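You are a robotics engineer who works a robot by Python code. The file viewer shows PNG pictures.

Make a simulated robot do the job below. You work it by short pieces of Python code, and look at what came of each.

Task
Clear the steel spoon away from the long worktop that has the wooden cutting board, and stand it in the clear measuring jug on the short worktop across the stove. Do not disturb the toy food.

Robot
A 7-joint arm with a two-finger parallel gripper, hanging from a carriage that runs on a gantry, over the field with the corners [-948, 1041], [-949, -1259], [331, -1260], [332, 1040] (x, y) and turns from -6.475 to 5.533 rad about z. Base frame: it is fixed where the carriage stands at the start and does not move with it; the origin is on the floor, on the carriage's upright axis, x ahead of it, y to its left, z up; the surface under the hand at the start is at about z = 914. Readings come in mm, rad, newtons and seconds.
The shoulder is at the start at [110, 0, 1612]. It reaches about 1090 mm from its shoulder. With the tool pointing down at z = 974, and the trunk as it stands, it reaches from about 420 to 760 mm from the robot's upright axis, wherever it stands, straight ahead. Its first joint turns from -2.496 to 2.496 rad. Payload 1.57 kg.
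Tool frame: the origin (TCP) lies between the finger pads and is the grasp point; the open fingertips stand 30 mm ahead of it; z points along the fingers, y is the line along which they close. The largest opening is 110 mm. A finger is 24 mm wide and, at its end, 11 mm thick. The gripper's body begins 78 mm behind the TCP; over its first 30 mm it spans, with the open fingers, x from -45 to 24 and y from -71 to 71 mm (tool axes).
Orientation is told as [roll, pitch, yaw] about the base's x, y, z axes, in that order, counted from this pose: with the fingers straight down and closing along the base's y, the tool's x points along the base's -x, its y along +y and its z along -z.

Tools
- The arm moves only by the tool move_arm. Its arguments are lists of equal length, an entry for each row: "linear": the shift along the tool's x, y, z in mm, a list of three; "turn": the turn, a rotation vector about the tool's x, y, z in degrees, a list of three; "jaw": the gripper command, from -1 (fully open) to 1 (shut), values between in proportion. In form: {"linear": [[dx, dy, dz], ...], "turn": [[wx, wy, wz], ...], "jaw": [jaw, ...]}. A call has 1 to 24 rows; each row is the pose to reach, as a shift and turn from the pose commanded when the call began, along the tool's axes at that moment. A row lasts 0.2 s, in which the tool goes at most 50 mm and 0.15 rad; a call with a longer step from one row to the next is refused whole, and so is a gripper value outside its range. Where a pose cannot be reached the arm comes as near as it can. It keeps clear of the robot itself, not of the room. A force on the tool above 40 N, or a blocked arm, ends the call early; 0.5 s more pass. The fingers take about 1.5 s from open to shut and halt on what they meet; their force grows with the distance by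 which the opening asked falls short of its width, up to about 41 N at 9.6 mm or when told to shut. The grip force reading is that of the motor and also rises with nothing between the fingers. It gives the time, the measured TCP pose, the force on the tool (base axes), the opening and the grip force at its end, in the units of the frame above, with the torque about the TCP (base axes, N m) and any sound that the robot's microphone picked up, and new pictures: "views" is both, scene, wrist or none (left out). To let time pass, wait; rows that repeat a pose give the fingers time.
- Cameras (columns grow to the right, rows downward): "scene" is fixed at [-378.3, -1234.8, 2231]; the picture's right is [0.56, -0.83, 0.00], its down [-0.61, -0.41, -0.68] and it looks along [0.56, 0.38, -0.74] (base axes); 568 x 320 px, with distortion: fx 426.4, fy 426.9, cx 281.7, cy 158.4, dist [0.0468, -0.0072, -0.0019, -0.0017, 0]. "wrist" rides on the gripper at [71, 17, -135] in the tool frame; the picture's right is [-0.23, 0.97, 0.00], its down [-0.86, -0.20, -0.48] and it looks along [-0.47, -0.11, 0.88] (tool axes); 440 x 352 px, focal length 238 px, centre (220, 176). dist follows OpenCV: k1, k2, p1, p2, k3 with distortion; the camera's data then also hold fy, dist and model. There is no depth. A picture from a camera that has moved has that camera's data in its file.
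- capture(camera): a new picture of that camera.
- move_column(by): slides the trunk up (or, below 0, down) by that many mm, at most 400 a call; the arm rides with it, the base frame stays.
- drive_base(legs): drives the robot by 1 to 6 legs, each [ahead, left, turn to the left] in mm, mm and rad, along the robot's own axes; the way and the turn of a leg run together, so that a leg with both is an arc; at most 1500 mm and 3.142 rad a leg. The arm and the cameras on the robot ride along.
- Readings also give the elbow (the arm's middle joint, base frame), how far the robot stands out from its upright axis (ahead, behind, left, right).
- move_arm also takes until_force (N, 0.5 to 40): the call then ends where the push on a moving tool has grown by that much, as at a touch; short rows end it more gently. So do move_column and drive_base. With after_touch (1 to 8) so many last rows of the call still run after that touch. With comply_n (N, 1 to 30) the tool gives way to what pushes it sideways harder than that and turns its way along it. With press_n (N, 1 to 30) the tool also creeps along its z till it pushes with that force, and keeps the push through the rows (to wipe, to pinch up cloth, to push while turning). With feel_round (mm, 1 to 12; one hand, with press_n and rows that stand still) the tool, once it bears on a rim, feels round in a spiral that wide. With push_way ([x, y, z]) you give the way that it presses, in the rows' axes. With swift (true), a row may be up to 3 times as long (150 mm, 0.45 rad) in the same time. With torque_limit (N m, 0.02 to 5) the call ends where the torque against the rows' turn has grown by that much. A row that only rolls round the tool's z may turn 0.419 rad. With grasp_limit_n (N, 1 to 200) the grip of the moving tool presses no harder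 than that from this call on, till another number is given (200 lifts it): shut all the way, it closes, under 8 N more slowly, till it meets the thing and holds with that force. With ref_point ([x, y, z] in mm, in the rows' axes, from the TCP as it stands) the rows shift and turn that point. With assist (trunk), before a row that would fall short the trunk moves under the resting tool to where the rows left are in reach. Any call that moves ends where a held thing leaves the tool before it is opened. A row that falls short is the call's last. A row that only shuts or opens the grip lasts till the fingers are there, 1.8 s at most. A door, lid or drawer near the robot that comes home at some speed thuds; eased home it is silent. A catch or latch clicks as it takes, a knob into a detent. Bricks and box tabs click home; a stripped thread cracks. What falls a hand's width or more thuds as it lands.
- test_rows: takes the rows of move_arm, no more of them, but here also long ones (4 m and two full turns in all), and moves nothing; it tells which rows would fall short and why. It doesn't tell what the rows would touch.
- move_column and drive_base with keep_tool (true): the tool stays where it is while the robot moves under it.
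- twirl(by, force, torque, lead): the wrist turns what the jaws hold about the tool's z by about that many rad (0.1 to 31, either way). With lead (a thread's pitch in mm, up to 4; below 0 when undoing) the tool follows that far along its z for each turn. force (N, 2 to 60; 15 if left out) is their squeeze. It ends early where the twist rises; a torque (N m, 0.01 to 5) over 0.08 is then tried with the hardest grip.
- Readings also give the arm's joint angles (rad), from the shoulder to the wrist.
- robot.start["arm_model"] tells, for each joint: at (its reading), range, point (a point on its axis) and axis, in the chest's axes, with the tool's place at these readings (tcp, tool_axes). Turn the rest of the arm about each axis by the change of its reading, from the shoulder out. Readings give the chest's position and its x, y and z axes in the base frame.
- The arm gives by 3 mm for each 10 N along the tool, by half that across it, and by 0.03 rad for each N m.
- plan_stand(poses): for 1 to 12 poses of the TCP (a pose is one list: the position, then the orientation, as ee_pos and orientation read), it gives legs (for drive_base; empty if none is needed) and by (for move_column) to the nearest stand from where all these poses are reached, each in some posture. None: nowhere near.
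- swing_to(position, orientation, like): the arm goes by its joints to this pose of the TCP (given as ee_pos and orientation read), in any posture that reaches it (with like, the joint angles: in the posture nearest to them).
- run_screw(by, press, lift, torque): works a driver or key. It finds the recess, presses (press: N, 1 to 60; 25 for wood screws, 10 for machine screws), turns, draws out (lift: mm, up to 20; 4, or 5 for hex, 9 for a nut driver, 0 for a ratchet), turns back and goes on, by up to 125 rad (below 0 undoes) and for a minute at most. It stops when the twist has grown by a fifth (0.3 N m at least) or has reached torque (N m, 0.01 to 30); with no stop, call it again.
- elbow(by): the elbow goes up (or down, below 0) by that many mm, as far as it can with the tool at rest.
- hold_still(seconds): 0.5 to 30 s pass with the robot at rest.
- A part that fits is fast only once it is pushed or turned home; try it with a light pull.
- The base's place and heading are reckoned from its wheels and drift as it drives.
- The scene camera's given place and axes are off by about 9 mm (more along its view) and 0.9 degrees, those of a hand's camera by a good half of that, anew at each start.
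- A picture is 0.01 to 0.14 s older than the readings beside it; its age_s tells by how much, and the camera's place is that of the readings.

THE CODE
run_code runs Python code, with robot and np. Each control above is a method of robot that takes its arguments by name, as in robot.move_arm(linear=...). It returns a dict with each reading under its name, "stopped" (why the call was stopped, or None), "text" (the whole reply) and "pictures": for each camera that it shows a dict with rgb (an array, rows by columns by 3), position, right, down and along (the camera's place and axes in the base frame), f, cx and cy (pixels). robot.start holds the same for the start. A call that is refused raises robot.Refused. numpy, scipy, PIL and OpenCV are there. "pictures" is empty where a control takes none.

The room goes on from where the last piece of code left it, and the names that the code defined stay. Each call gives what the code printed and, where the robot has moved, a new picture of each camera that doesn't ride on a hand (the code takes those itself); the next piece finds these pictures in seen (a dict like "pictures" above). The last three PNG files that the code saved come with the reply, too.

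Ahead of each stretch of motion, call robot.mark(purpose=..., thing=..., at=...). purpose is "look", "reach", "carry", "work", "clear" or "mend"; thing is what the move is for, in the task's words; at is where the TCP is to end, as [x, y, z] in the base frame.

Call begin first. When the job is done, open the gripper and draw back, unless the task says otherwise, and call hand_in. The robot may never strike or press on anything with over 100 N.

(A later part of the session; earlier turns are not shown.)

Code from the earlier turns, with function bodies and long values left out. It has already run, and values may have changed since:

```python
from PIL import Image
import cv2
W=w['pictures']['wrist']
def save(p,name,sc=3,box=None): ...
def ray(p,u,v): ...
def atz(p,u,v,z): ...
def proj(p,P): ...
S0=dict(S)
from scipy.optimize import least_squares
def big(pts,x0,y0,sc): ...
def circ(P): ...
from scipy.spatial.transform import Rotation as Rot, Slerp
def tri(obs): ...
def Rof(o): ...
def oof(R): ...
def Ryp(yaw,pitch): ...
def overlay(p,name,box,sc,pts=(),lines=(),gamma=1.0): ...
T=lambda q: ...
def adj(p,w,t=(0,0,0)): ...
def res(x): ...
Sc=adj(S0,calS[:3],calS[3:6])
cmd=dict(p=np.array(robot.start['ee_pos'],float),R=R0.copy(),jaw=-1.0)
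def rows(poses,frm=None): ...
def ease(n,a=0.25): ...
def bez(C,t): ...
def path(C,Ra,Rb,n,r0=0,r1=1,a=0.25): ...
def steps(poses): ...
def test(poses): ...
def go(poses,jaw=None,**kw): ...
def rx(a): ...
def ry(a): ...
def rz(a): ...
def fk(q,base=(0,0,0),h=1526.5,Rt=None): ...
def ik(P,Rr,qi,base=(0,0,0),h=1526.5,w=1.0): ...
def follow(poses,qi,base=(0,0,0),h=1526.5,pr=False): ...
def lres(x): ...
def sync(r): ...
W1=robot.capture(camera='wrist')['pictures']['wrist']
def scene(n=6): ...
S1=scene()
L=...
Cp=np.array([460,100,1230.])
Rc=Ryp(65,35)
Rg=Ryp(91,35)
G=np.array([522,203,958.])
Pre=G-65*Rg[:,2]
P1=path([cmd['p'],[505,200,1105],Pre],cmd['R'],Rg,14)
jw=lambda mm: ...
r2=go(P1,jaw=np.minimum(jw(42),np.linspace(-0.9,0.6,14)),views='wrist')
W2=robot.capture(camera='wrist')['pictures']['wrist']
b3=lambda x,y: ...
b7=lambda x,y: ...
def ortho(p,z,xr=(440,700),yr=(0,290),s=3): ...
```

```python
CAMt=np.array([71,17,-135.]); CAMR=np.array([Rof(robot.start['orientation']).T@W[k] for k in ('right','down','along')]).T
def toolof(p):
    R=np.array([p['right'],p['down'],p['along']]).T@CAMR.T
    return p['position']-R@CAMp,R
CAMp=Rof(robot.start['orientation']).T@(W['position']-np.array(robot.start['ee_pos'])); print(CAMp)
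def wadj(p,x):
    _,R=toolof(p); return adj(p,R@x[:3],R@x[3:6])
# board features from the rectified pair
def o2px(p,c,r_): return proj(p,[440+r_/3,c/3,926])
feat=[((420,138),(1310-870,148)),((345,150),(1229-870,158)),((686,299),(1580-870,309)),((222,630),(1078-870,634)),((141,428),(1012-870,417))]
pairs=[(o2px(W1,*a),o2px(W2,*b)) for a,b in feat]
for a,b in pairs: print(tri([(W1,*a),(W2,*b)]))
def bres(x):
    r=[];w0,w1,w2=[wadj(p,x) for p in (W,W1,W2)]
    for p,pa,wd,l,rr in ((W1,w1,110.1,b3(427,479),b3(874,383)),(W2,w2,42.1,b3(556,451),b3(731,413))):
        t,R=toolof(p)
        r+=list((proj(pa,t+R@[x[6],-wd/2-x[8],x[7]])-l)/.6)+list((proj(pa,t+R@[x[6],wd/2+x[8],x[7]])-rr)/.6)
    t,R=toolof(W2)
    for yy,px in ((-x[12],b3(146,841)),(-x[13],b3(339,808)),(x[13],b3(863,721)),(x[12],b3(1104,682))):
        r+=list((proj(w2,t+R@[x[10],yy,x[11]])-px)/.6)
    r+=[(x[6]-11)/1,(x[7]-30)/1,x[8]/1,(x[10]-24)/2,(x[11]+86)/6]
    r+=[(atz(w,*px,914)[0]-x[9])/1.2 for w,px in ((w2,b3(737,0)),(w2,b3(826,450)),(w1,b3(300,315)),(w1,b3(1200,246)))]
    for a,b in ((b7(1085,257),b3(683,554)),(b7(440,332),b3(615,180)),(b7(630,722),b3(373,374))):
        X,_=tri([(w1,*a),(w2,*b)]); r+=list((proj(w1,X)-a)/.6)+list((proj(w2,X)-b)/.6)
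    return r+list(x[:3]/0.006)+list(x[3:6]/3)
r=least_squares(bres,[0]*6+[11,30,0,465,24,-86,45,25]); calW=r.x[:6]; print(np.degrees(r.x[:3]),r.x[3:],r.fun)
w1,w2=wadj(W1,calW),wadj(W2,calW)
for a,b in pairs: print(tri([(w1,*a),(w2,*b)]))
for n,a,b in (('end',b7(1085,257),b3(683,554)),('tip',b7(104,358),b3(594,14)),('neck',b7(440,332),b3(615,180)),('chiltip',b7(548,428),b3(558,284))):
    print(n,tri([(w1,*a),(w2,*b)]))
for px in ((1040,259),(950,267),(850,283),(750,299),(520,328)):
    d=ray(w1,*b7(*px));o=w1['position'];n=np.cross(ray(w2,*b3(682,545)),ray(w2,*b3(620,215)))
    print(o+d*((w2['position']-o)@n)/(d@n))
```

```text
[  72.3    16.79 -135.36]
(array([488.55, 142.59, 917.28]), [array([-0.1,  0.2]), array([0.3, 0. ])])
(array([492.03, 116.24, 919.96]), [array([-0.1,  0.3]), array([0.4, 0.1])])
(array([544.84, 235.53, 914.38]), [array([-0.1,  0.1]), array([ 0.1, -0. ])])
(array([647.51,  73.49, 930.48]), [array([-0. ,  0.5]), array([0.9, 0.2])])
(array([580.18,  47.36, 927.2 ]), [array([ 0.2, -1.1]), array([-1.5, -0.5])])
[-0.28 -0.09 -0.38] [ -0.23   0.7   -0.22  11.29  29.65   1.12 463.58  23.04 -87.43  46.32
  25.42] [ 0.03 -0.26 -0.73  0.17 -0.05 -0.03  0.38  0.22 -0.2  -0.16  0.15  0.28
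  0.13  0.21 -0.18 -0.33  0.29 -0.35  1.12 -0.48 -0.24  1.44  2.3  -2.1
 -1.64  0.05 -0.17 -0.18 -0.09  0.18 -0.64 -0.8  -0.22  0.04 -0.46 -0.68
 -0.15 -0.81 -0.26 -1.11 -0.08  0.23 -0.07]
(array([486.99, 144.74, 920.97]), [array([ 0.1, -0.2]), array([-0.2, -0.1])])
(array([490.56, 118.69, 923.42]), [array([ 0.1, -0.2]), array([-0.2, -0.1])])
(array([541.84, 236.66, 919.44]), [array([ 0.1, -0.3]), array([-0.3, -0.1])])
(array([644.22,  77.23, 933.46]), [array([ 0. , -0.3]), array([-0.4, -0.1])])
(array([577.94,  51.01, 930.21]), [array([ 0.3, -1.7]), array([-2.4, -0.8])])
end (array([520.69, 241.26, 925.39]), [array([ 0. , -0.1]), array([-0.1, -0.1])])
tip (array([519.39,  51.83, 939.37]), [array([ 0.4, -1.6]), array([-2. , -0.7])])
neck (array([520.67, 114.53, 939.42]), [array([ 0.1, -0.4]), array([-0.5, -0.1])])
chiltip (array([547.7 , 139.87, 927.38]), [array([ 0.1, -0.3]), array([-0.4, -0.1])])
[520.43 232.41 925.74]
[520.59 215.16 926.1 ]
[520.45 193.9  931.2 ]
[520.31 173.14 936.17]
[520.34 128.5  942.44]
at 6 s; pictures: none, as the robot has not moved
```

```python
sync(r2)
Rg=Ryp(90,35); G=np.array([520.5,200,954.5])
C=[cmd['p'],G+[0,2,22],G]
tt=np.linspace(0,1,300);PP=np.array([bez(C,t) for t in tt]);LL=np.r_[0,np.cumsum(np.linalg.norm(np.diff(PP,axis=0),axis=1))]
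st=np.r_[[5.]*12,4,3,2,1.5,1.5,1.2]; ss=np.cumsum(st)/st.sum(); print(LL[-1],st.sum())
sl=Slerp([0,1],Rot.from_matrix([cmd['R'],Rg]))
P2=[(bez(C,np.interp(s_*LL[-1],LL,tt)),sl(min(1,s_*1.3)).as_matrix()) for s_ in ss]
robot.mark(purpose='reach',thing='steel spoon',at=G.tolist())
r3=go(P2,until_force=4)
W3=robot.capture(camera='wrist')['pictures']['wrist']; save(W3,'w.png',3)
```

```text
70.23415106880523 73.2
time_s: 9.9
ee_pos: [522.9, 198.8, 956.1]
orientation: [0.003, 0.612, 1.571]
force: [-0.5, -0.1, 0.1]
torque: [0.01, -0.01, -0.04]
gripper_width: 42.1
gripper_force: 0.1
joint angles: [-0.213, 0.386, 0.155, 0.023, -0.499, -0.449, -1.361]
elbow: [328.9, 372.2, 1275.1]
joints allow a turn about the tool's z of: [4.363, -1.92]
trunk travel left (down, up): [-545.0, 50.0]
robot x, y, heading: [-204.1, 292.2, 0.149]
stands out: [780.0, 140.0, 125.0, 229.0]
chest position: [-204.7, 290.7, 1526.4]
chest axes: [[0.9891, 0.1475, 0.0], [-0.1475, 0.9891, -0.0001], [0.0, 0.0001, 1.0]]
stopped in row 18: the force on the tool changed by as much as was asked; the commanded pose now lies on the row's line, as far along as the tool got
at 10 s; pictures: scene, w.png
```

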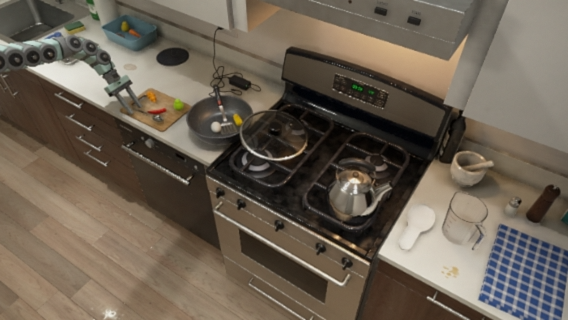

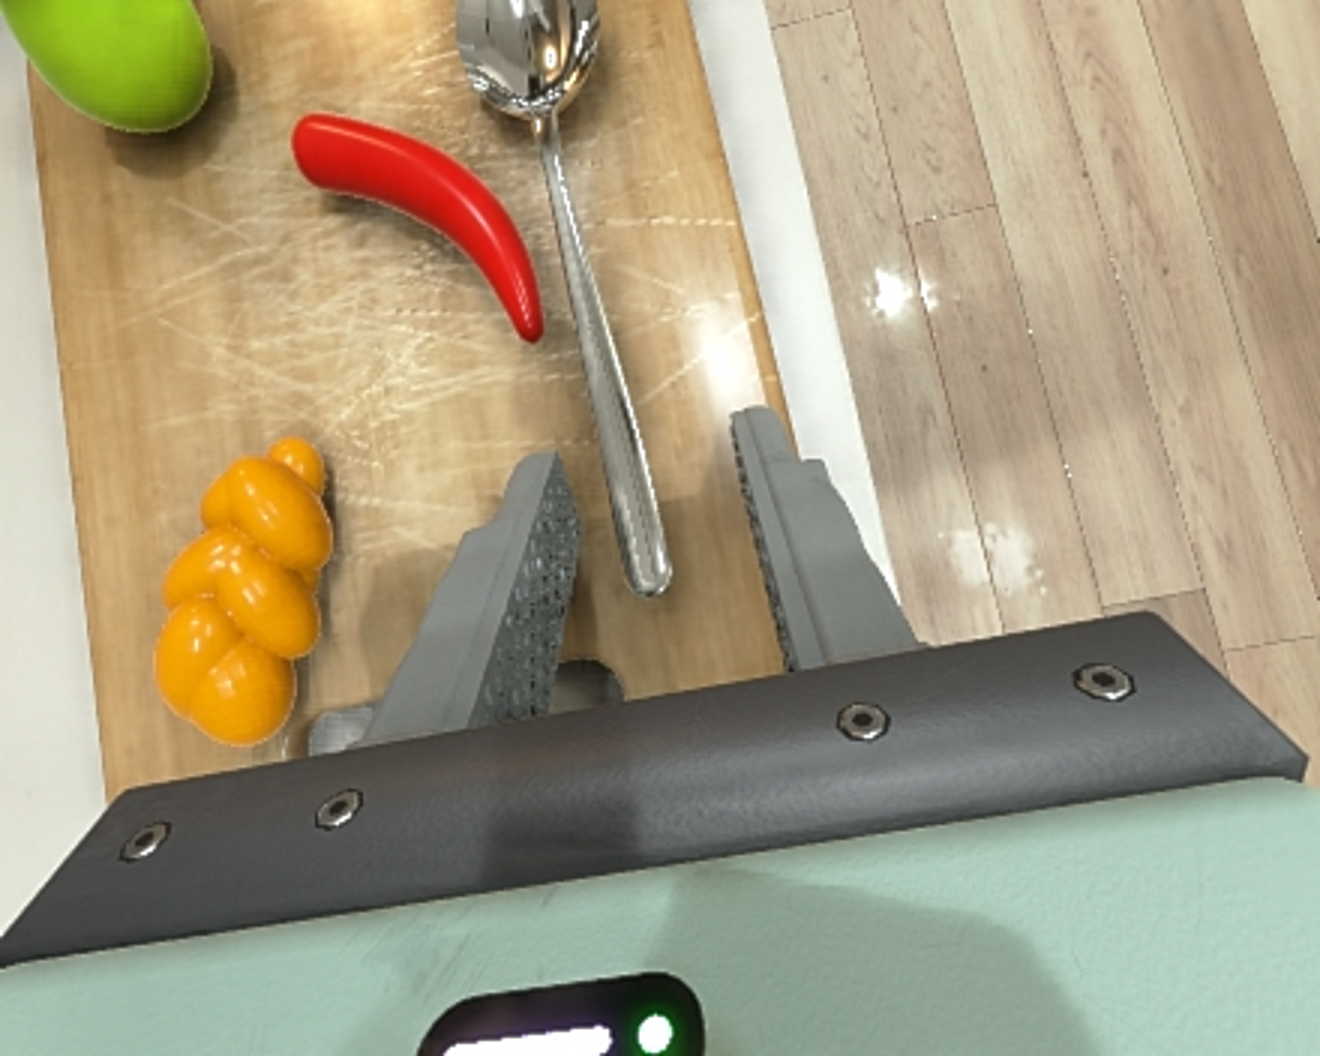

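```python
w3=wadj(W3,calW); t3,R3=toolof(W3); print(t3)
for n,a,b,c in (('end',b7(1085,257),b3(683,554),b3(652,598)),('neck',b7(440,332),b3(615,180),b3(544,118)),('chiltip',b7(548,428),b3(558,284),b3(533,340)),('knob',b7(630,722),b3(373,374),b3(294,464))):
    X,e=tri([(w1,*a),(w2,*b),(w3,*c)]);print(n,X,e,R3.T@(atz(w3,*c,X[2])-t3))
for px,z in ((b3(630,490),933),(b3(618,435),936)):
    X=atz(w3,*px,z);print(X,R3.T@(X-t3))
```

```text
[523.14 199.36 954.65]
end [520.9  229.35 939.79] [array([-3.1,  4.2]), array([ -3.9, -13.4]), array([13.9, 20.8])] [-20.02  -4.69   4.11]
neck [521.92 111.76 952.95] [array([0.2, 4.5]), array([ -4.9, -10.8]), array([15.4, 15.1])] [82.34 -7.75 59.81]
chiltip [547.92 139.78 927.53] [array([ 0. , -0.1]), array([-0.6, -0.2]), array([0.7, 0.2])] [ 33.42 -25.42  56.54]
knob [616.17 160.69 933.83] [array([ 0. , -0.3]), array([-0.4, -0. ]), array([-0. , -0.1])] [ 19.58 -93.1   39.06]
[529.26 185.79 933.  ] [-1.32 -6.16 25.51]
[529.33 172.18 936.  ] [11.54 -6.24 30.87]
at 10 s; pictures: none, as the robot has not moved
```

```python
W3b=robot.capture(camera='wrist')['pictures']['wrist']; w3=wadj(W3b,calW); print(W3b['position'],W3['position'])
Image.fromarray(np.hstack([ortho(w2,925),ortho(w3,925)])).save('o.png')
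for n,px,z in (('end',b3(652,598),927),('h1',b3(630,490),930),('h2',b3(618,435),933),('neck',b3(544,118),940)):
    X=atz(w3,*px,z);print(n,X,R3.T@(X-t3))
S3=scene(); 
Image.fromarray(np.vstack([cv2.resize(a['rgb'][85:135,110:195],None,fx=12,fy=12,interpolation=cv2.INTER_CUBIC) for a in (S0,S3)])).save('sp.png')
save(W3b,'w.png',3)
```

```text
[ 506.5  217.9 1107. ] [ 506.5  217.9 1107. ]
end [529.52 213.02 927.  ] [-27.06  -6.39  14.79]
h1 [529.66 185.23 930.  ] [-2.59 -6.57 28.29]
h2 [529.74 171.38 933.  ] [10.48 -6.66 33.79]
neck [532.85  87.46 940.  ] [83.2  -9.87 76.23]
at 10 s; pictures: o.png, sp.png, w.png
```

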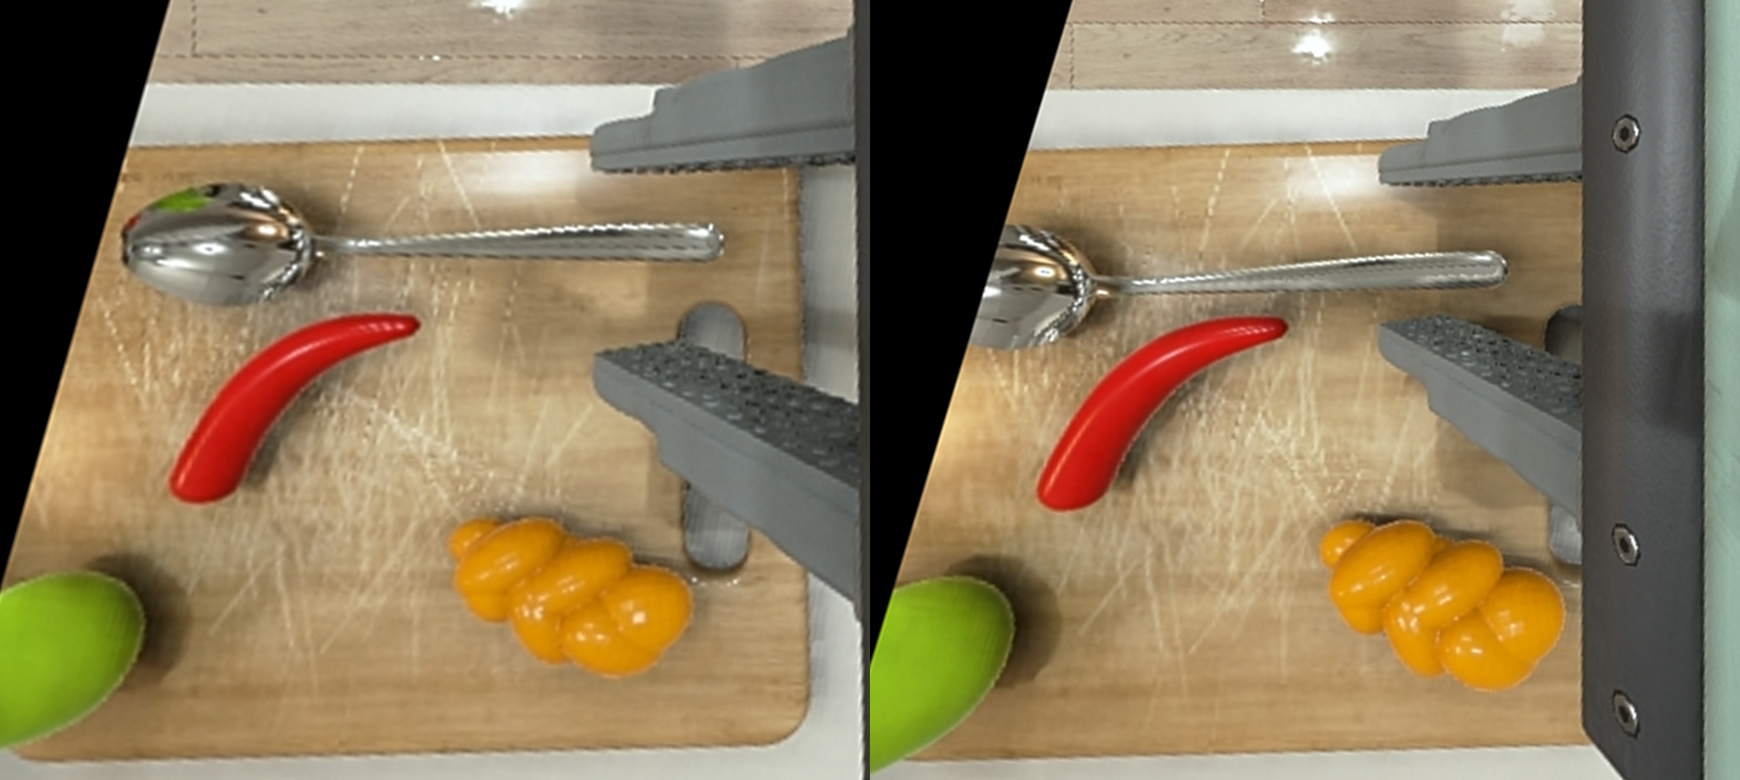

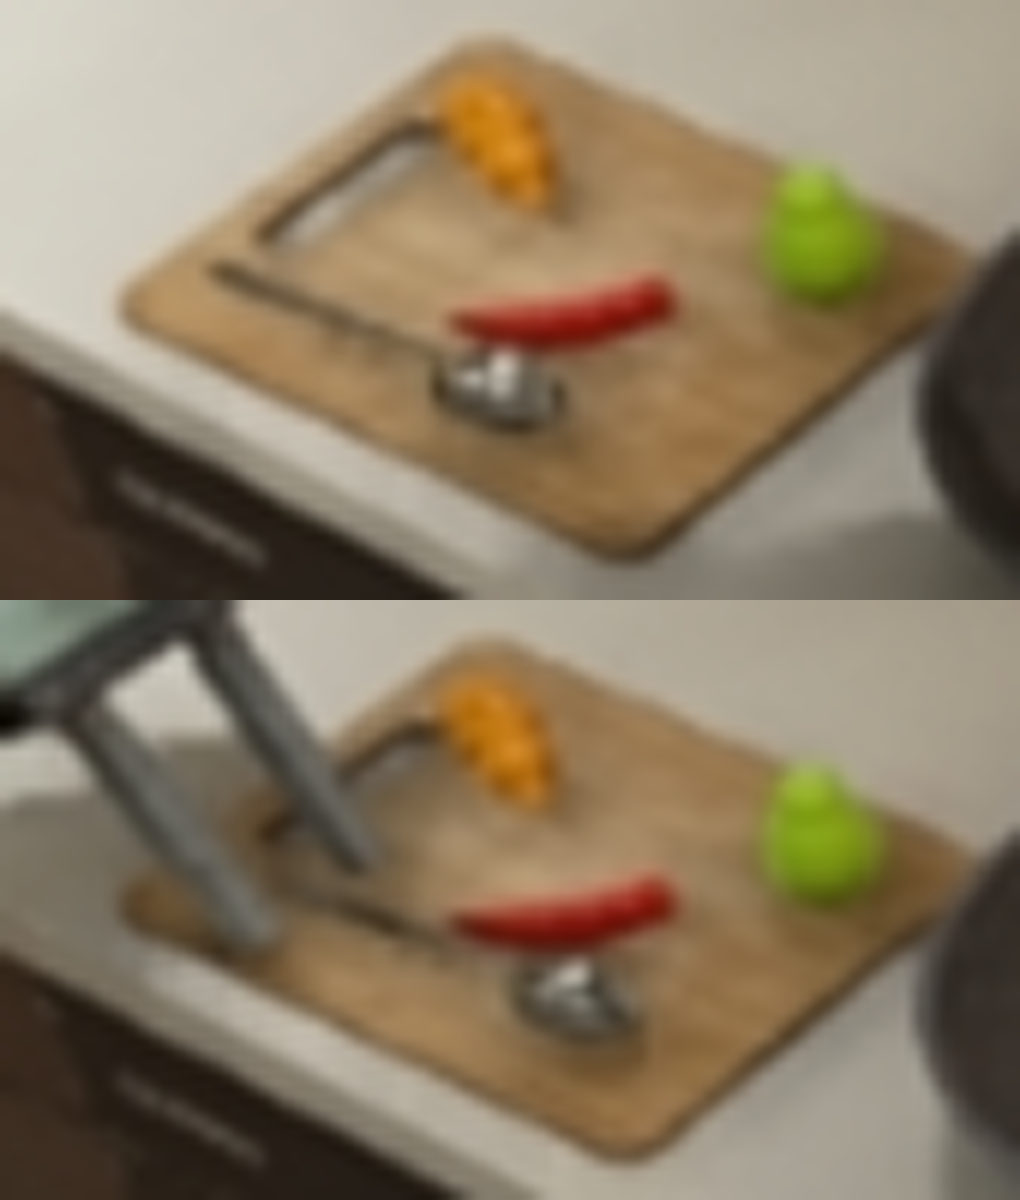

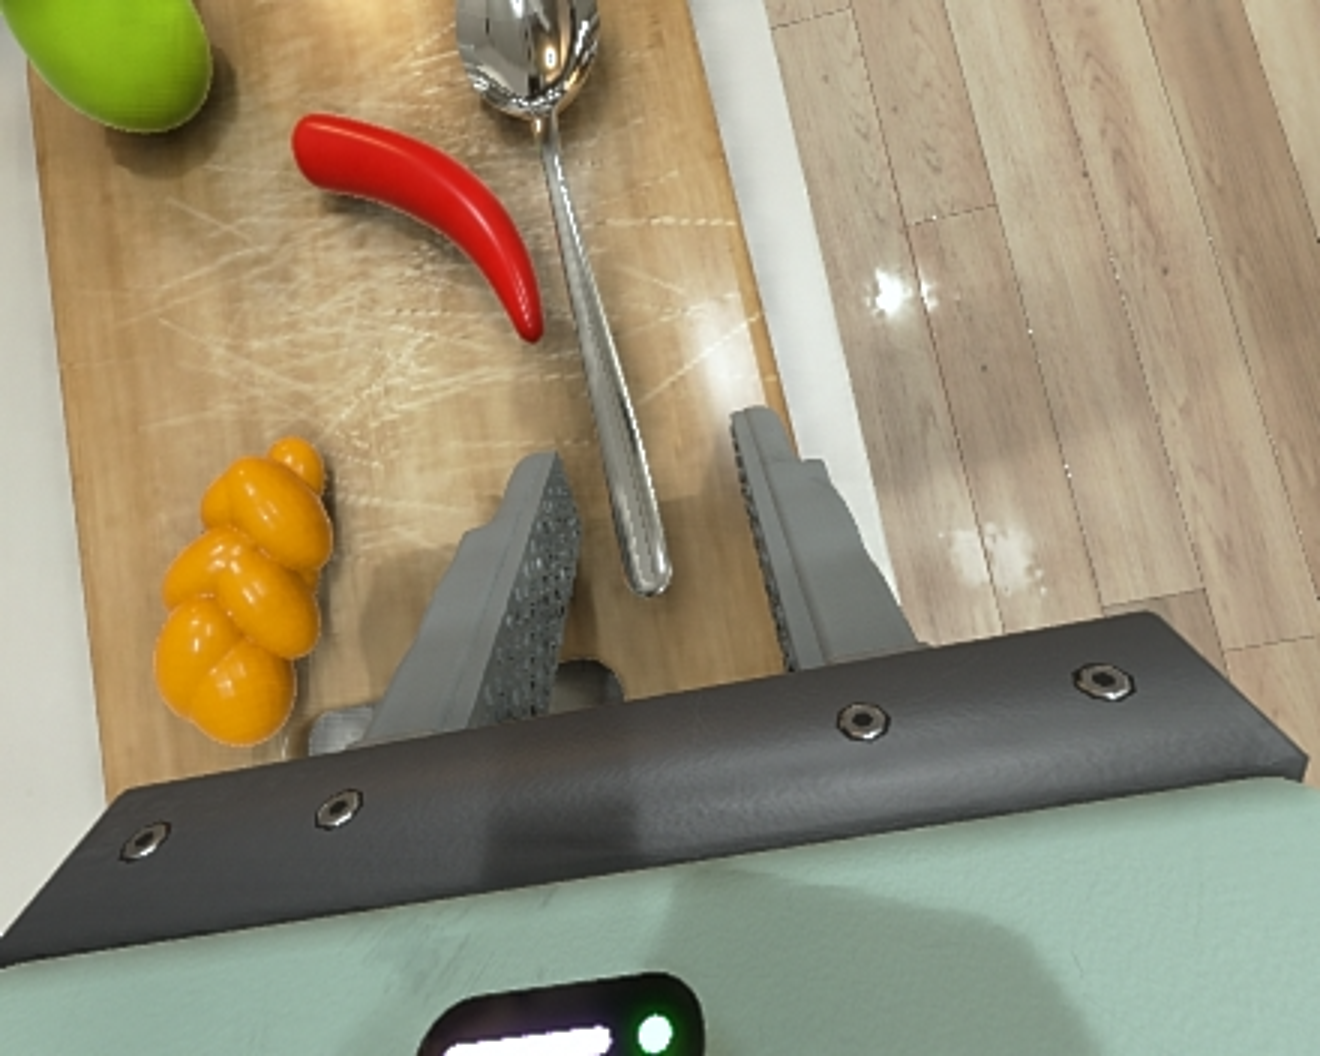

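```python
sync(r3)
Rg=Ryp(91.5,35); G=cmd['p']+np.array([7,-22,0.4])
sl=Slerp([0,1],Rot.from_matrix([cmd['R'],Rg]))
P3=[(cmd['p']+(G-cmd['p'])*s_+[0,0,h],sl(s_).as_matrix()) for s_,h in ((.15,1.5),(.5,2),(.85,1.2),(1,0))]
robot.mark(purpose='reach',thing='steel spoon',at=G.tolist())
r4=go(P3,jaw=[jw(42),jw(36),jw(30),jw(30)],until_force=5)
W4=robot.capture(camera='wrist')['pictures']['wrist']; save(W4,'w.png',3)
```

```text
time_s: 11.5
ee_pos: [530.5, 177.9, 956.0]
orientation: [-0.002, 0.61, 1.596]
force: [0.0, 0.9, 0.3]
torque: [0.0, -0.02, 0.01]
gripper_width: 30.3
gripper_force: 0.1
joint angles: [-0.171, 0.391, 0.15, 0.014, -0.515, -0.429, -1.398]
elbow: [335.5, 357.8, 1279.6]
joints allow a turn about the tool's z of: [4.363, -1.745]
trunk travel left (down, up): [-545.0, 50.0]
robot x, y, heading: [-204.1, 292.3, 0.149]
stands out: [779.0, 140.0, 125.0, 249.0]
chest position: [-204.7, 290.8, 1526.4]
chest axes: [[0.9891, 0.1476, 0.0], [-0.1476, 0.9891, 0.0], [0.0, 0.0, 1.0]]
at 11 s; pictures: scene, w.png
```

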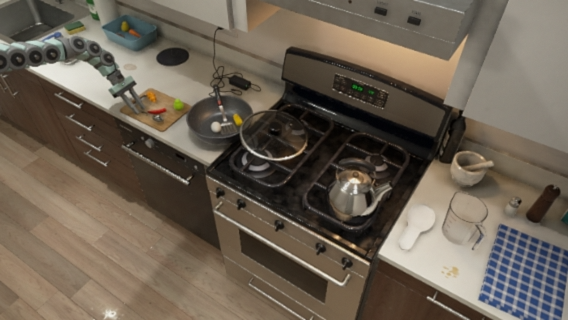

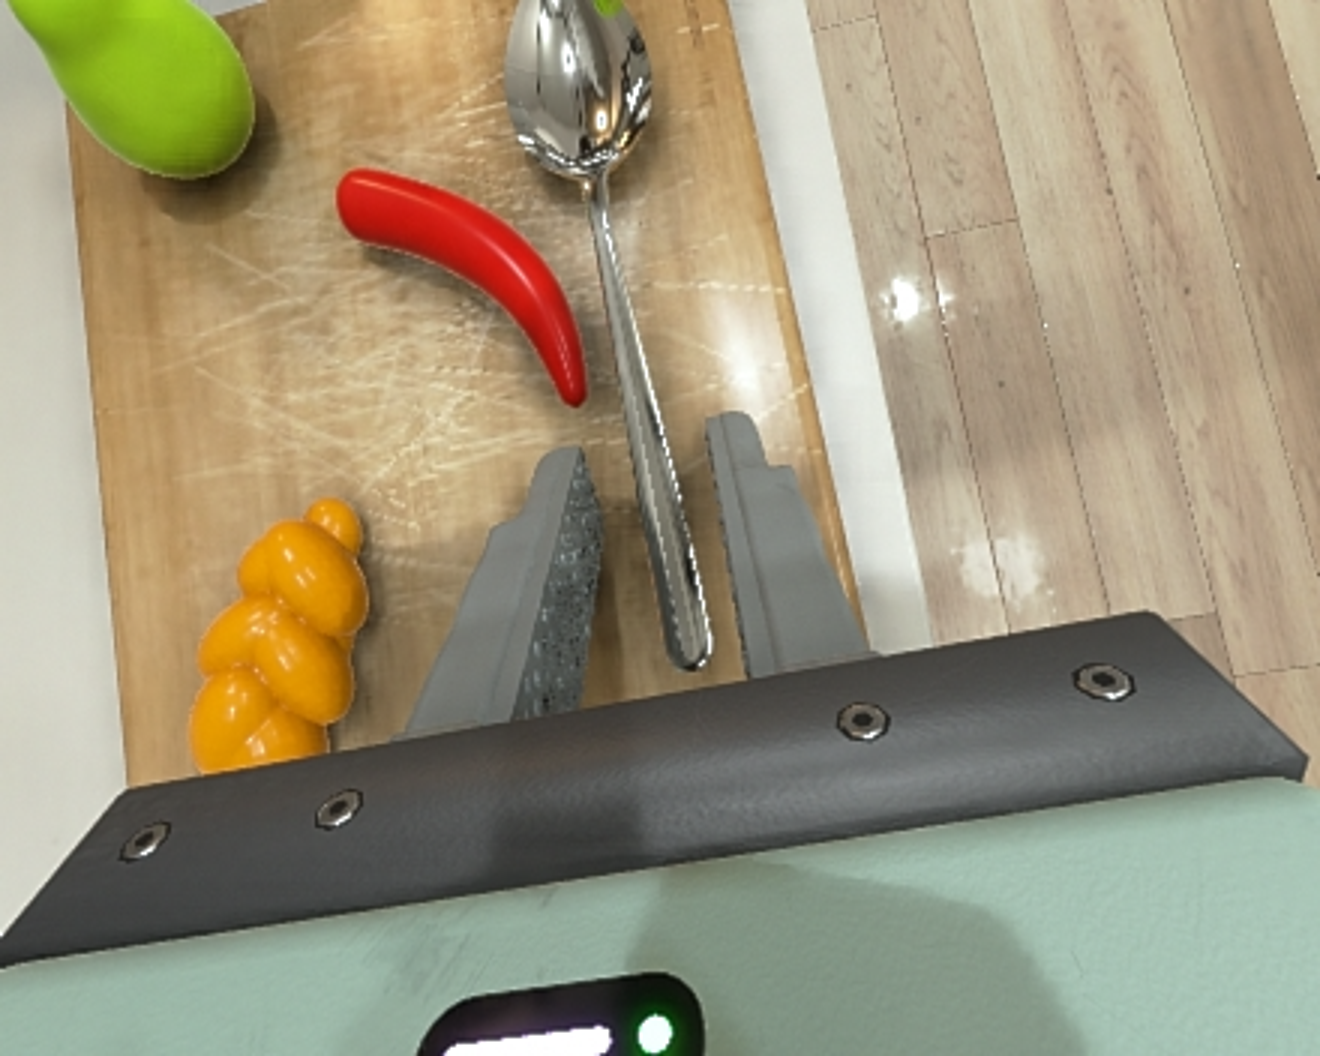

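```python
r5=go([(cmd['p'],cmd['R'])],jaw=1)
W5=robot.capture(camera='wrist')['pictures']['wrist']; save(W5,'w.png',3)
sync(r5); G=cmd['p'].copy()
Cp=np.array([460,70,1235.]);Rc=Ryp(62,35)
P4=path([G,G+[-5,0,190],Cp],cmd['R'],Rc,12,0.2); print(steps(P4)); test(P4);
```

```text
time_s: 12.4
ee_pos: [530.5, 177.6, 955.9]
orientation: [-0.003, 0.61, 1.596]
force: [0.2, -0.2, 0.5]
mean force: [-0.16, -0.27, -0.24]
torque: [-0.02, -0.01, 0.0]
gripper_width: 9.9
gripper_force: 40.2
joint angles: [-0.171, 0.391, 0.15, 0.014, -0.515, -0.429, -1.398]
elbow: [335.5, 357.8, 1279.6]
joints allow a turn about the tool's z of: [4.363, -1.745]
trunk travel left (down, up): [-545.0, 50.0]
robot x, y, heading: [-204.1, 292.2, 0.149]
stands out: [779.0, 140.0, 125.0, 248.0]
chest position: [-204.7, 290.8, 1526.4]
chest axes: [[0.9891, 0.1475, 0.0], [-0.1475, 0.9891, 0.0], [0.0, 0.0, 1.0]]
(np.float64(33.04867623330684), 0.06660543386039208)
every row is in reach
at 12 s; pictures: scene, w.png
```

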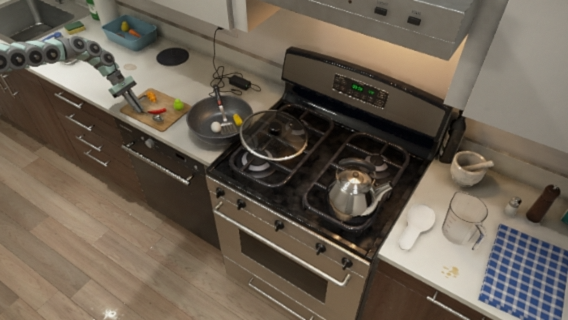

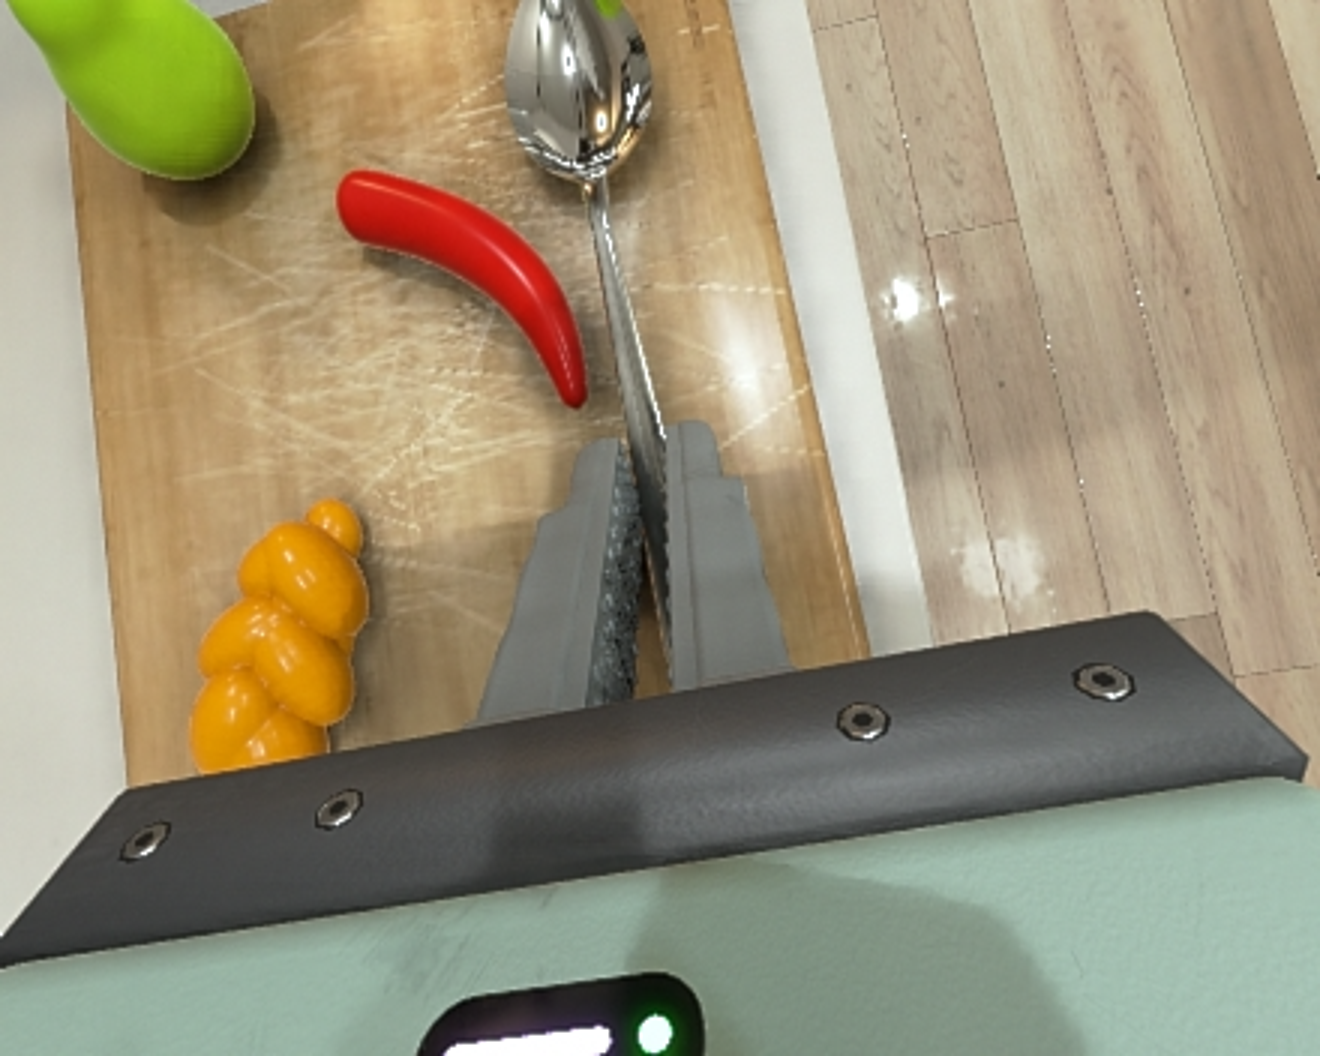

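```python
R5=cmd['R'].copy()
SP={n:R5.T@(np.array(v)-G) for n,v in dict(end=(529.8,213,927),mid=(530.8,146,936.5),arch=(532,101,942.5),neck=(532.6,87,940),bottom=(533.5,58,926),tip=(534.5,23.5,939)).items()}; print(SP)
robot.mark(purpose='carry',thing='steel spoon',at=[725,-1280,1075])
r6=go(P4)
W6=robot.capture(camera='wrist')['pictures']['wrist']; save(W6,'w.png',3)
S6=scene(); sync(r6)
spoon=lambda p,R:[p+R@v for v in SP.values()]
overlay(S6,'g.png',(70,30,180,130),10,spoon(cmd['p'],cmd['R']),[],0.8)
```

```text
{'end': array([-45.58,  -0.18,   3.41]), 'mid': array([14.79,  0.6 , 34.  ]), 'arch': array([55.12,  0.6 , 54.87]), 'neck': array([65.17,  0.38, 64.95]), 'bottom': array([80.93,  0.29, 93.04]), 'tip': array([116.67,   0.19, 102.16])}
time_s: 15.2
ee_pos: [460.3, 71.2, 1234.7]
orientation: [0.002, 0.611, 1.09]
force: [0.1, 0.8, -1.1]
torque: [0.04, -0.03, 0.01]
gripper_width: 9.9
gripper_force: 40.7
joint angles: [-0.459, 0.55, 0.476, 0.026, -0.686, -0.588, -1.555]
elbow: [343.1, 316.2, 1474.3]
joints allow a turn about the tool's z of: [4.538, -1.571]
trunk travel left (down, up): [-545.0, 50.0]
robot x, y, heading: [-204.1, 292.2, 0.149]
stands out: [766.0, 140.0, 142.0, 347.0]
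chest position: [-204.7, 290.7, 1526.5]
chest axes: [[0.9891, 0.1475, 0.0], [-0.1475, 0.9891, 0.0], [0.0, 0.0, 1.0]]
at 15 s; pictures: scene, w.png, g.png
```

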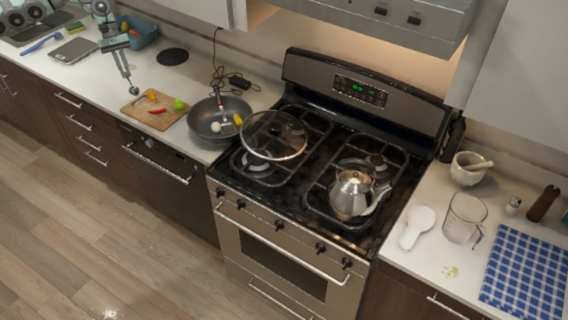

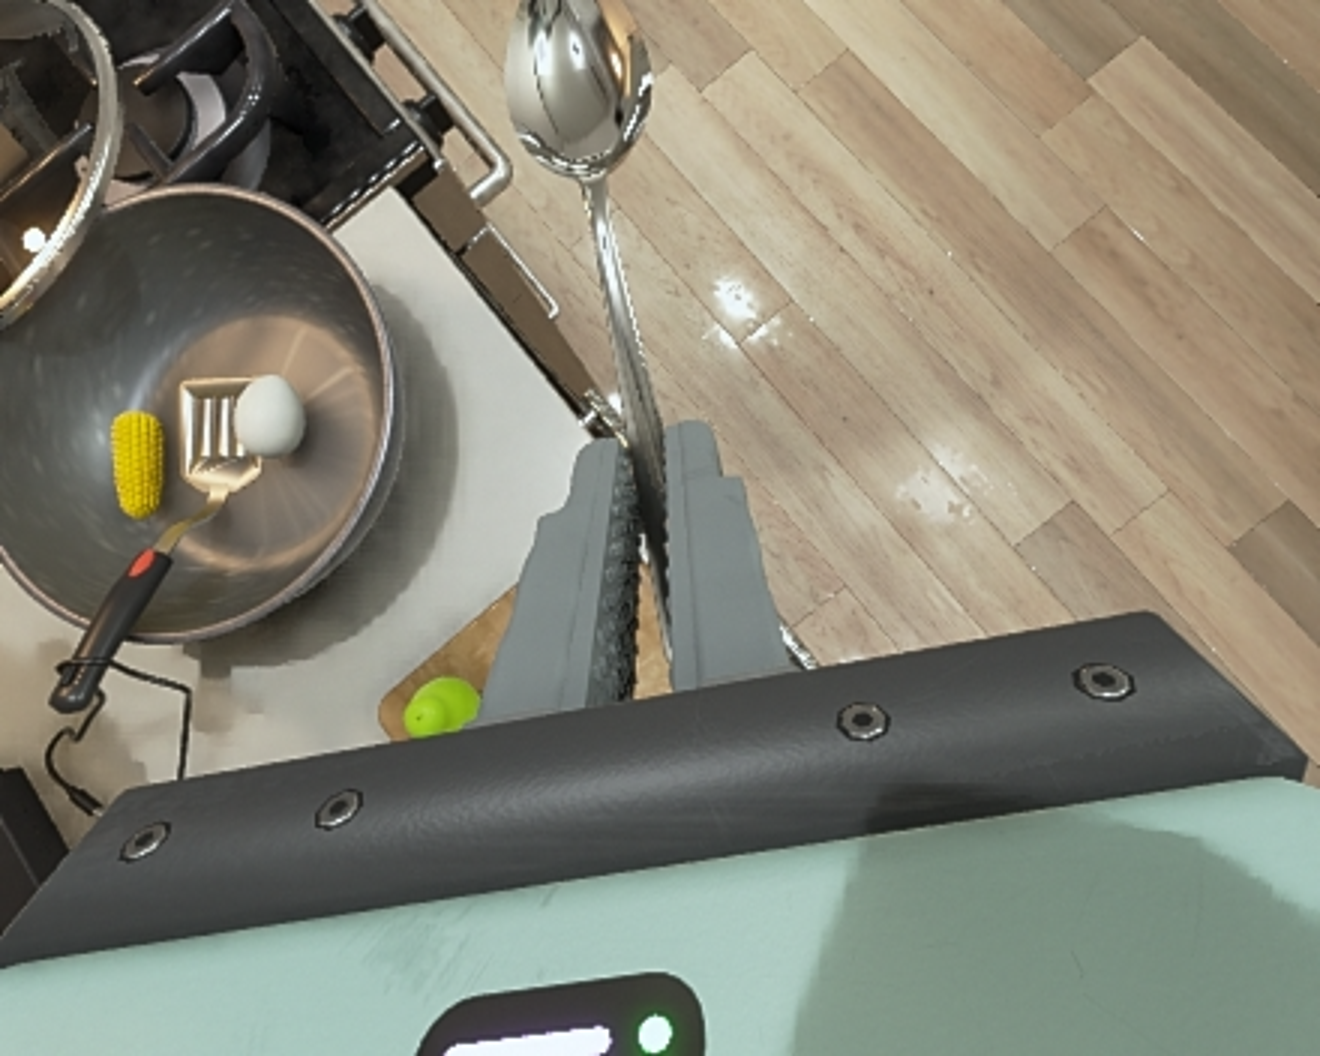

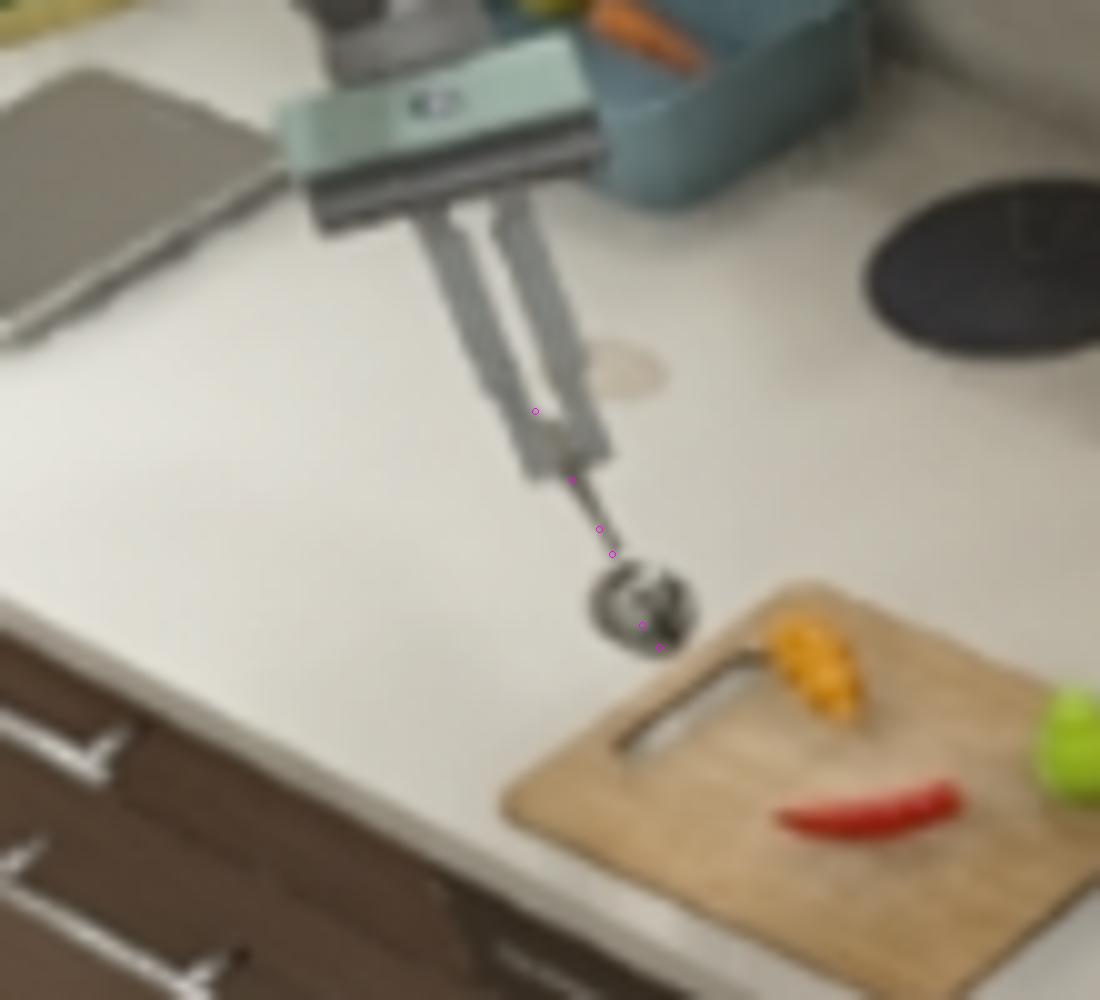

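```python
print('spout',atz(Sc,457.5,191,1065),'handle',atz(Sc,483,235,1055))
q6=np.array(r6['joint angles']); b6=np.array(r6['robot x, y, heading']); print(fk(q6,b6)[2][-7:])
JC=np.array([703,-1277,0.]); yawj=50; Rj=Ryp(yawj,-40); uj=np.array([np.cos(np.radians(yawj)),np.sin(np.radians(yawj)),0])
Jf=JC-6*uj+[0,0,918]-Rj@SP['tip']; Ja=Jf+[0,0,175]-5*uj; print(Jf)
for dx,dy,dt in ((40,-1330,0),(70,-1330,0),(100,-1300,0),(70,-1380,0),(100,-1350,0),(130,-1220,-.15),(160,-1200,-.2),(200,-1130,-.3),(240,-1080,-.35)):
    b=b6+[dx,dy,dt]; ps,Rs_,_=fk(q6,b)
    qc,*c=follow(path([ps,Ja],Rs_,Rj,8),q6,b)
    qd,*d=follow(path([Ja,Jf-[0,0,8]],Rj,Rj,4),qc,b)
    print((dx,dy,dt),ps.round(),np.array(c),qc,np.array(d),qd)
```

```text
spout [  752.5 -1223.3  1065. ] handle [  627.8  -1348.78  1055.  ]
[[ 341.02  318.18 1473.34]
 [ 401.34  296.01 1483.03]
 [ 457.03  275.54 1491.98]
 [ 504.09  235.89 1471.04]
 [ 522.09  192.1  1426.51]
 [ 506.28  161.41 1377.43]
 [ 460.71   72.95 1235.92]]
[  714.53 -1263.56  1071.25]
(40, -1330, 0) [  501. -1257.  1236.] [43.4   0.05  2.23] [ 0.67  0.55  0.03 -0.01  0.68 -0.48 -1.44] [67.1   0.1   0.41] [ 0.65  0.46  0.03 -0.01  0.72 -0.39 -1.6 ]
(70, -1330, 0) [  531. -1257.  1236.] [24.2   0.04  2.16] [ 0.69  0.55  0.03 -0.01  0.69 -0.5  -1.45] [47.8   0.1   0.43] [ 0.68  0.46  0.03 -0.01  0.72 -0.41 -1.62]
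(100, -1300, 0) [  561. -1227.  1236.] [17.8   0.04  2.21] [ 0.75  0.55  0.03 -0.    0.69 -0.52 -1.5 ] [40.8   0.1   0.43] [ 0.74  0.46  0.03 -0.    0.72 -0.43 -1.66]
(70, -1380, 0) [  531. -1307.  1236.] [5.9  0.04 2.09] [ 0.63  0.55  0.03 -0.    0.68 -0.51 -1.41] [30.    0.1   0.44] [ 0.62  0.46  0.03 -0.01  0.73 -0.41 -1.58]
(100, -1350, 0) [  561. -1277.  1236.] [0.   0.04 1.88] [ 0.52  0.56  0.15 -0.01  0.67 -0.53 -1.51] [21.3  0.1  0.6] [ 0.68  0.46  0.03 -0.    0.73 -0.43 -1.62]
(130, -1220, -0.15) [  550. -1244.  1236.] [28.    0.04  2.15] [ 0.7   0.55  0.03 -0.    0.69 -0.54 -1.57] [50.1   0.1   0.42] [ 0.68  0.46  0.03 -0.    0.71 -0.45 -1.73]
(160, -1200, -0.2) [  564. -1255.  1236.] [18.7   0.04  2.18] [ 0.69  0.56  0.03 -0.    0.69 -0.55 -1.6 ] [40.5   0.1   0.43] [ 0.68  0.46  0.03 -0.    0.71 -0.46 -1.76]
(200, -1130, -0.3) [  566. -1244.  1236.] [29.6   0.04  2.16] [ 0.68  0.56  0.04 -0.    0.69 -0.57 -1.67] [50.4   0.09  0.42] [ 0.67  0.46  0.03 -0.    0.69 -0.48 -1.83]
(240, -1080, -0.35) [  585. -1222.  1236.] [36.6   0.04  2.18] [ 0.71  0.56  0.04 -0.    0.68 -0.58 -1.73] [56.7   0.08  0.41] [ 0.7   0.47  0.03  0.    0.68 -0.49 -1.88]
at 15 s; pictures: none, as the robot has not moved
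```

```python
for yawj in (-45,-30,0,30):
  Rj=Ryp(yawj,-40); uj=np.array([np.cos(np.radians(yawj)),np.sin(np.radians(yawj)),0])
  Jf=JC-8*uj+[0,0,918]-Rj@SP['tip']; Ja=Jf+[0,0,175]-5*uj; print(yawj,Jf)
  for tx,ty,dt in ((540,-1200,0),(540,-1250,0),(540,-1150,0),(540,-1200,-.2),(540,-1200,-.4),(520,-1170,-.5)):
    ps,_,_=fk(q6,[0,0,b6[2]+dt]); b=np.array([tx-ps[0],ty-ps[1],b6[2]+dt]); ps,Rs_,_=fk(q6,b)
    qc,*c=follow(path([ps,Ja],Rs_,Rj,8),q6,b)
    qd,*d=follow(path([Ja,Jf-[0,0,8]],Rj,Rj,4),qc,b)
    print('  ',b,ps.round(),np.array(c),qc,np.array(d),qd)
```

```text
-45 [  713.97 -1288.24  1071.25]
   [-124.81 -980.75    0.15] [  540. -1200.  1236.] [0.   0.07 2.13] [-0.3   0.5   0.51  0.06 -0.11 -0.36  0.25] [0.   0.1  0.72] [-0.03  0.41  0.32  0.03 -0.1  -0.26  0.47]
   [ -124.81 -1030.75     0.15] [  540. -1250.  1236.] [0.   0.05 2.17] [-0.46  0.5   0.56  0.06 -0.14 -0.37  0.31] [0.   0.06 0.69] [-0.23  0.4   0.4   0.03 -0.07 -0.26  0.53]
   [-124.81 -930.75    0.15] [  540. -1150.  1236.] [0.   0.07 2.12] [-0.1   0.51  0.43  0.06 -0.1  -0.36  0.21] [0.   0.15 0.85] [ 0.26  0.43  0.18  0.02 -0.2  -0.25  0.47]
   [ -68.   -853.04   -0.05] [  540. -1200.  1236.] [0.   0.05 1.99] [-0.39  0.52  0.56  0.04  0.02 -0.35 -0.  ] [0.   0.06 0.71] [-0.15  0.42  0.39  0.01  0.14 -0.23  0.14]
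   [  13.05 -739.16   -0.25] [  540. -1200.  1236.] [0.   0.01 1.87] [-0.47  0.54  0.62  0.03  0.14 -0.34 -0.27] [0.   0.02 0.73] [-0.25  0.43  0.45 -0.01  0.4  -0.22 -0.25]
   [  41.69 -658.86   -0.35] [  520. -1170.  1236.] [0.   0.07 1.86] [-0.27  0.53  0.5   0.03  0.2  -0.34 -0.34] [0.   0.11 0.77] [ 0.03  0.43  0.28  0.    0.33 -0.23 -0.28]
-30 [  716.51 -1285.02  1071.25]
   [-124.81 -980.75    0.15] [  540. -1200.  1236.] [0.   0.04 1.89] [-0.33  0.53  0.58  0.03  0.1  -0.34 -0.18] [0.   0.05 0.72] [-0.09  0.42  0.4  -0.    0.28 -0.22 -0.1 ]
   [ -124.81 -1030.75     0.15] [  540. -1250.  1236.] [0.   0.   2.05] [-0.48  0.47  0.63  0.08  0.19 -0.38 -0.07] [0.   0.01 0.68] [-0.29  0.38  0.47  0.03  0.33 -0.25  0.03]
   [-124.81 -930.75    0.15] [  540. -1150.  1236.] [0.   0.07 1.88] [-0.13  0.53  0.49  0.03  0.13 -0.34 -0.22] [0.   0.12 0.77] [ 0.18  0.43  0.28  0.    0.22 -0.22 -0.12]
   [ -68.   -853.04   -0.05] [  540. -1200.  1236.] [0.   0.03 1.79] [-0.36  0.54  0.6   0.02  0.21 -0.34 -0.43] [0.   0.03 0.75] [-0.12  0.43  0.42 -0.02  0.5  -0.22 -0.45]
   [  13.05 -739.16   -0.25] [  540. -1200.  1236.] [0.   0.01 1.69] [-0.39  0.56  0.62  0.    0.3  -0.35 -0.68] [0.   0.02 0.79] [-0.15  0.44  0.44 -0.03  0.68 -0.24 -0.77]
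   [  41.69 -658.86   -0.35] [  520. -1170.  1236.] [0.   0.06 1.72] [-0.16  0.55  0.47  0.01  0.37 -0.37 -0.71] [0.   0.11 0.84] [ 0.19  0.45  0.23 -0.01  0.56 -0.25 -0.73]
0 [  718.71 -1277.19  1071.25]
   [-124.81 -980.75    0.15] [  540. -1200.  1236.] [0.   0.05 1.59] [-0.11  0.57  0.53 -0.01  0.42 -0.38 -0.92] [0.   0.09 0.8 ] [ 0.17  0.45  0.33 -0.03  0.74 -0.28 -1.02]
   [ -124.81 -1030.75     0.15] [  540. -1250.  1236.] [0.   0.   1.59] [-0.32  0.58  0.63 -0.01  0.36 -0.37 -0.9 ] [0.   0.01 0.83] [-0.09  0.46  0.45 -0.05  0.79 -0.27 -1.04]
   [-124.81 -930.75    0.15] [  540. -1150.  1236.] [0.   0.06 1.67] [ 0.15  0.56  0.41 -0.    0.46 -0.39 -0.92] [1.2  0.1  1.18] [ 0.72  0.46  0.02 -0.01  0.55 -0.26 -0.88]
   [ -68.   -853.04   -0.05] [  540. -1200.  1236.] [0.   0.05 1.56] [-0.03  0.57  0.48 -0.01  0.48 -0.41 -1.08] [0.   0.09 0.85] [ 0.3   0.46  0.24 -0.02  0.75 -0.31 -1.16]
   [  13.05 -739.16   -0.25] [  540. -1200.  1236.] [0.   0.05 1.54] [ 0.04  0.57  0.43 -0.02  0.53 -0.44 -1.22] [0.   0.09 1.  ] [ 0.48  0.46  0.11 -0.01  0.73 -0.33 -1.26]
   [  41.69 -658.86   -0.35] [  520. -1170.  1236.] [2.2  0.05 2.1 ] [ 0.62  0.55  0.02 -0.01  0.61 -0.42 -1.1 ] [29.6   0.1   0.46] [ 0.6   0.46  0.02 -0.01  0.69 -0.32 -1.27]
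30 [  716.7  -1269.31  1071.25]
   [-124.81 -980.75    0.15] [  540. -1200.  1236.] [0.5  0.05 2.15] [ 0.74  0.55  0.03 -0.01  0.65 -0.46 -1.22] [26.6   0.1   0.46] [ 0.73  0.46  0.02 -0.01  0.72 -0.36 -1.4 ]
   [ -124.81 -1030.75     0.15] [  540. -1250.  1236.] [0.   0.04 1.57] [ 0.2   0.57  0.36 -0.02  0.58 -0.47 -1.34] [6.4  0.09 1.02] [ 0.67  0.46  0.02 -0.01  0.71 -0.36 -1.36]
   [-124.81 -930.75    0.15] [  540. -1150.  1236.] [22.7   0.05  2.24] [ 0.8   0.55  0.03 -0.01  0.66 -0.45 -1.27] [48.5   0.1   0.44] [ 0.78  0.46  0.02 -0.01  0.72 -0.36 -1.44]
   [ -68.   -853.04   -0.05] [  540. -1200.  1236.] [17.    0.05  2.18] [ 0.71  0.55  0.03 -0.01  0.67 -0.48 -1.36] [41.8   0.1   0.44] [ 0.7   0.46  0.03 -0.01  0.73 -0.39 -1.52]
   [  13.05 -739.16   -0.25] [  540. -1200.  1236.] [30.4   0.05  2.16] [ 0.67  0.55  0.03 -0.01  0.69 -0.51 -1.48] [53.6   0.1   0.42] [ 0.66  0.46  0.03 -0.01  0.72 -0.42 -1.64]
   [  41.69 -658.86   -0.35] [  520. -1170.  1236.] [62.5   0.05  2.31] [ 0.65  0.55  0.03 -0.01  0.69 -0.5  -1.54] [84.7  0.1  0.4] [ 0.63  0.47  0.03 -0.01  0.71 -0.41 -1.69]
at 15 s; pictures: none, as the robot has not moved
```

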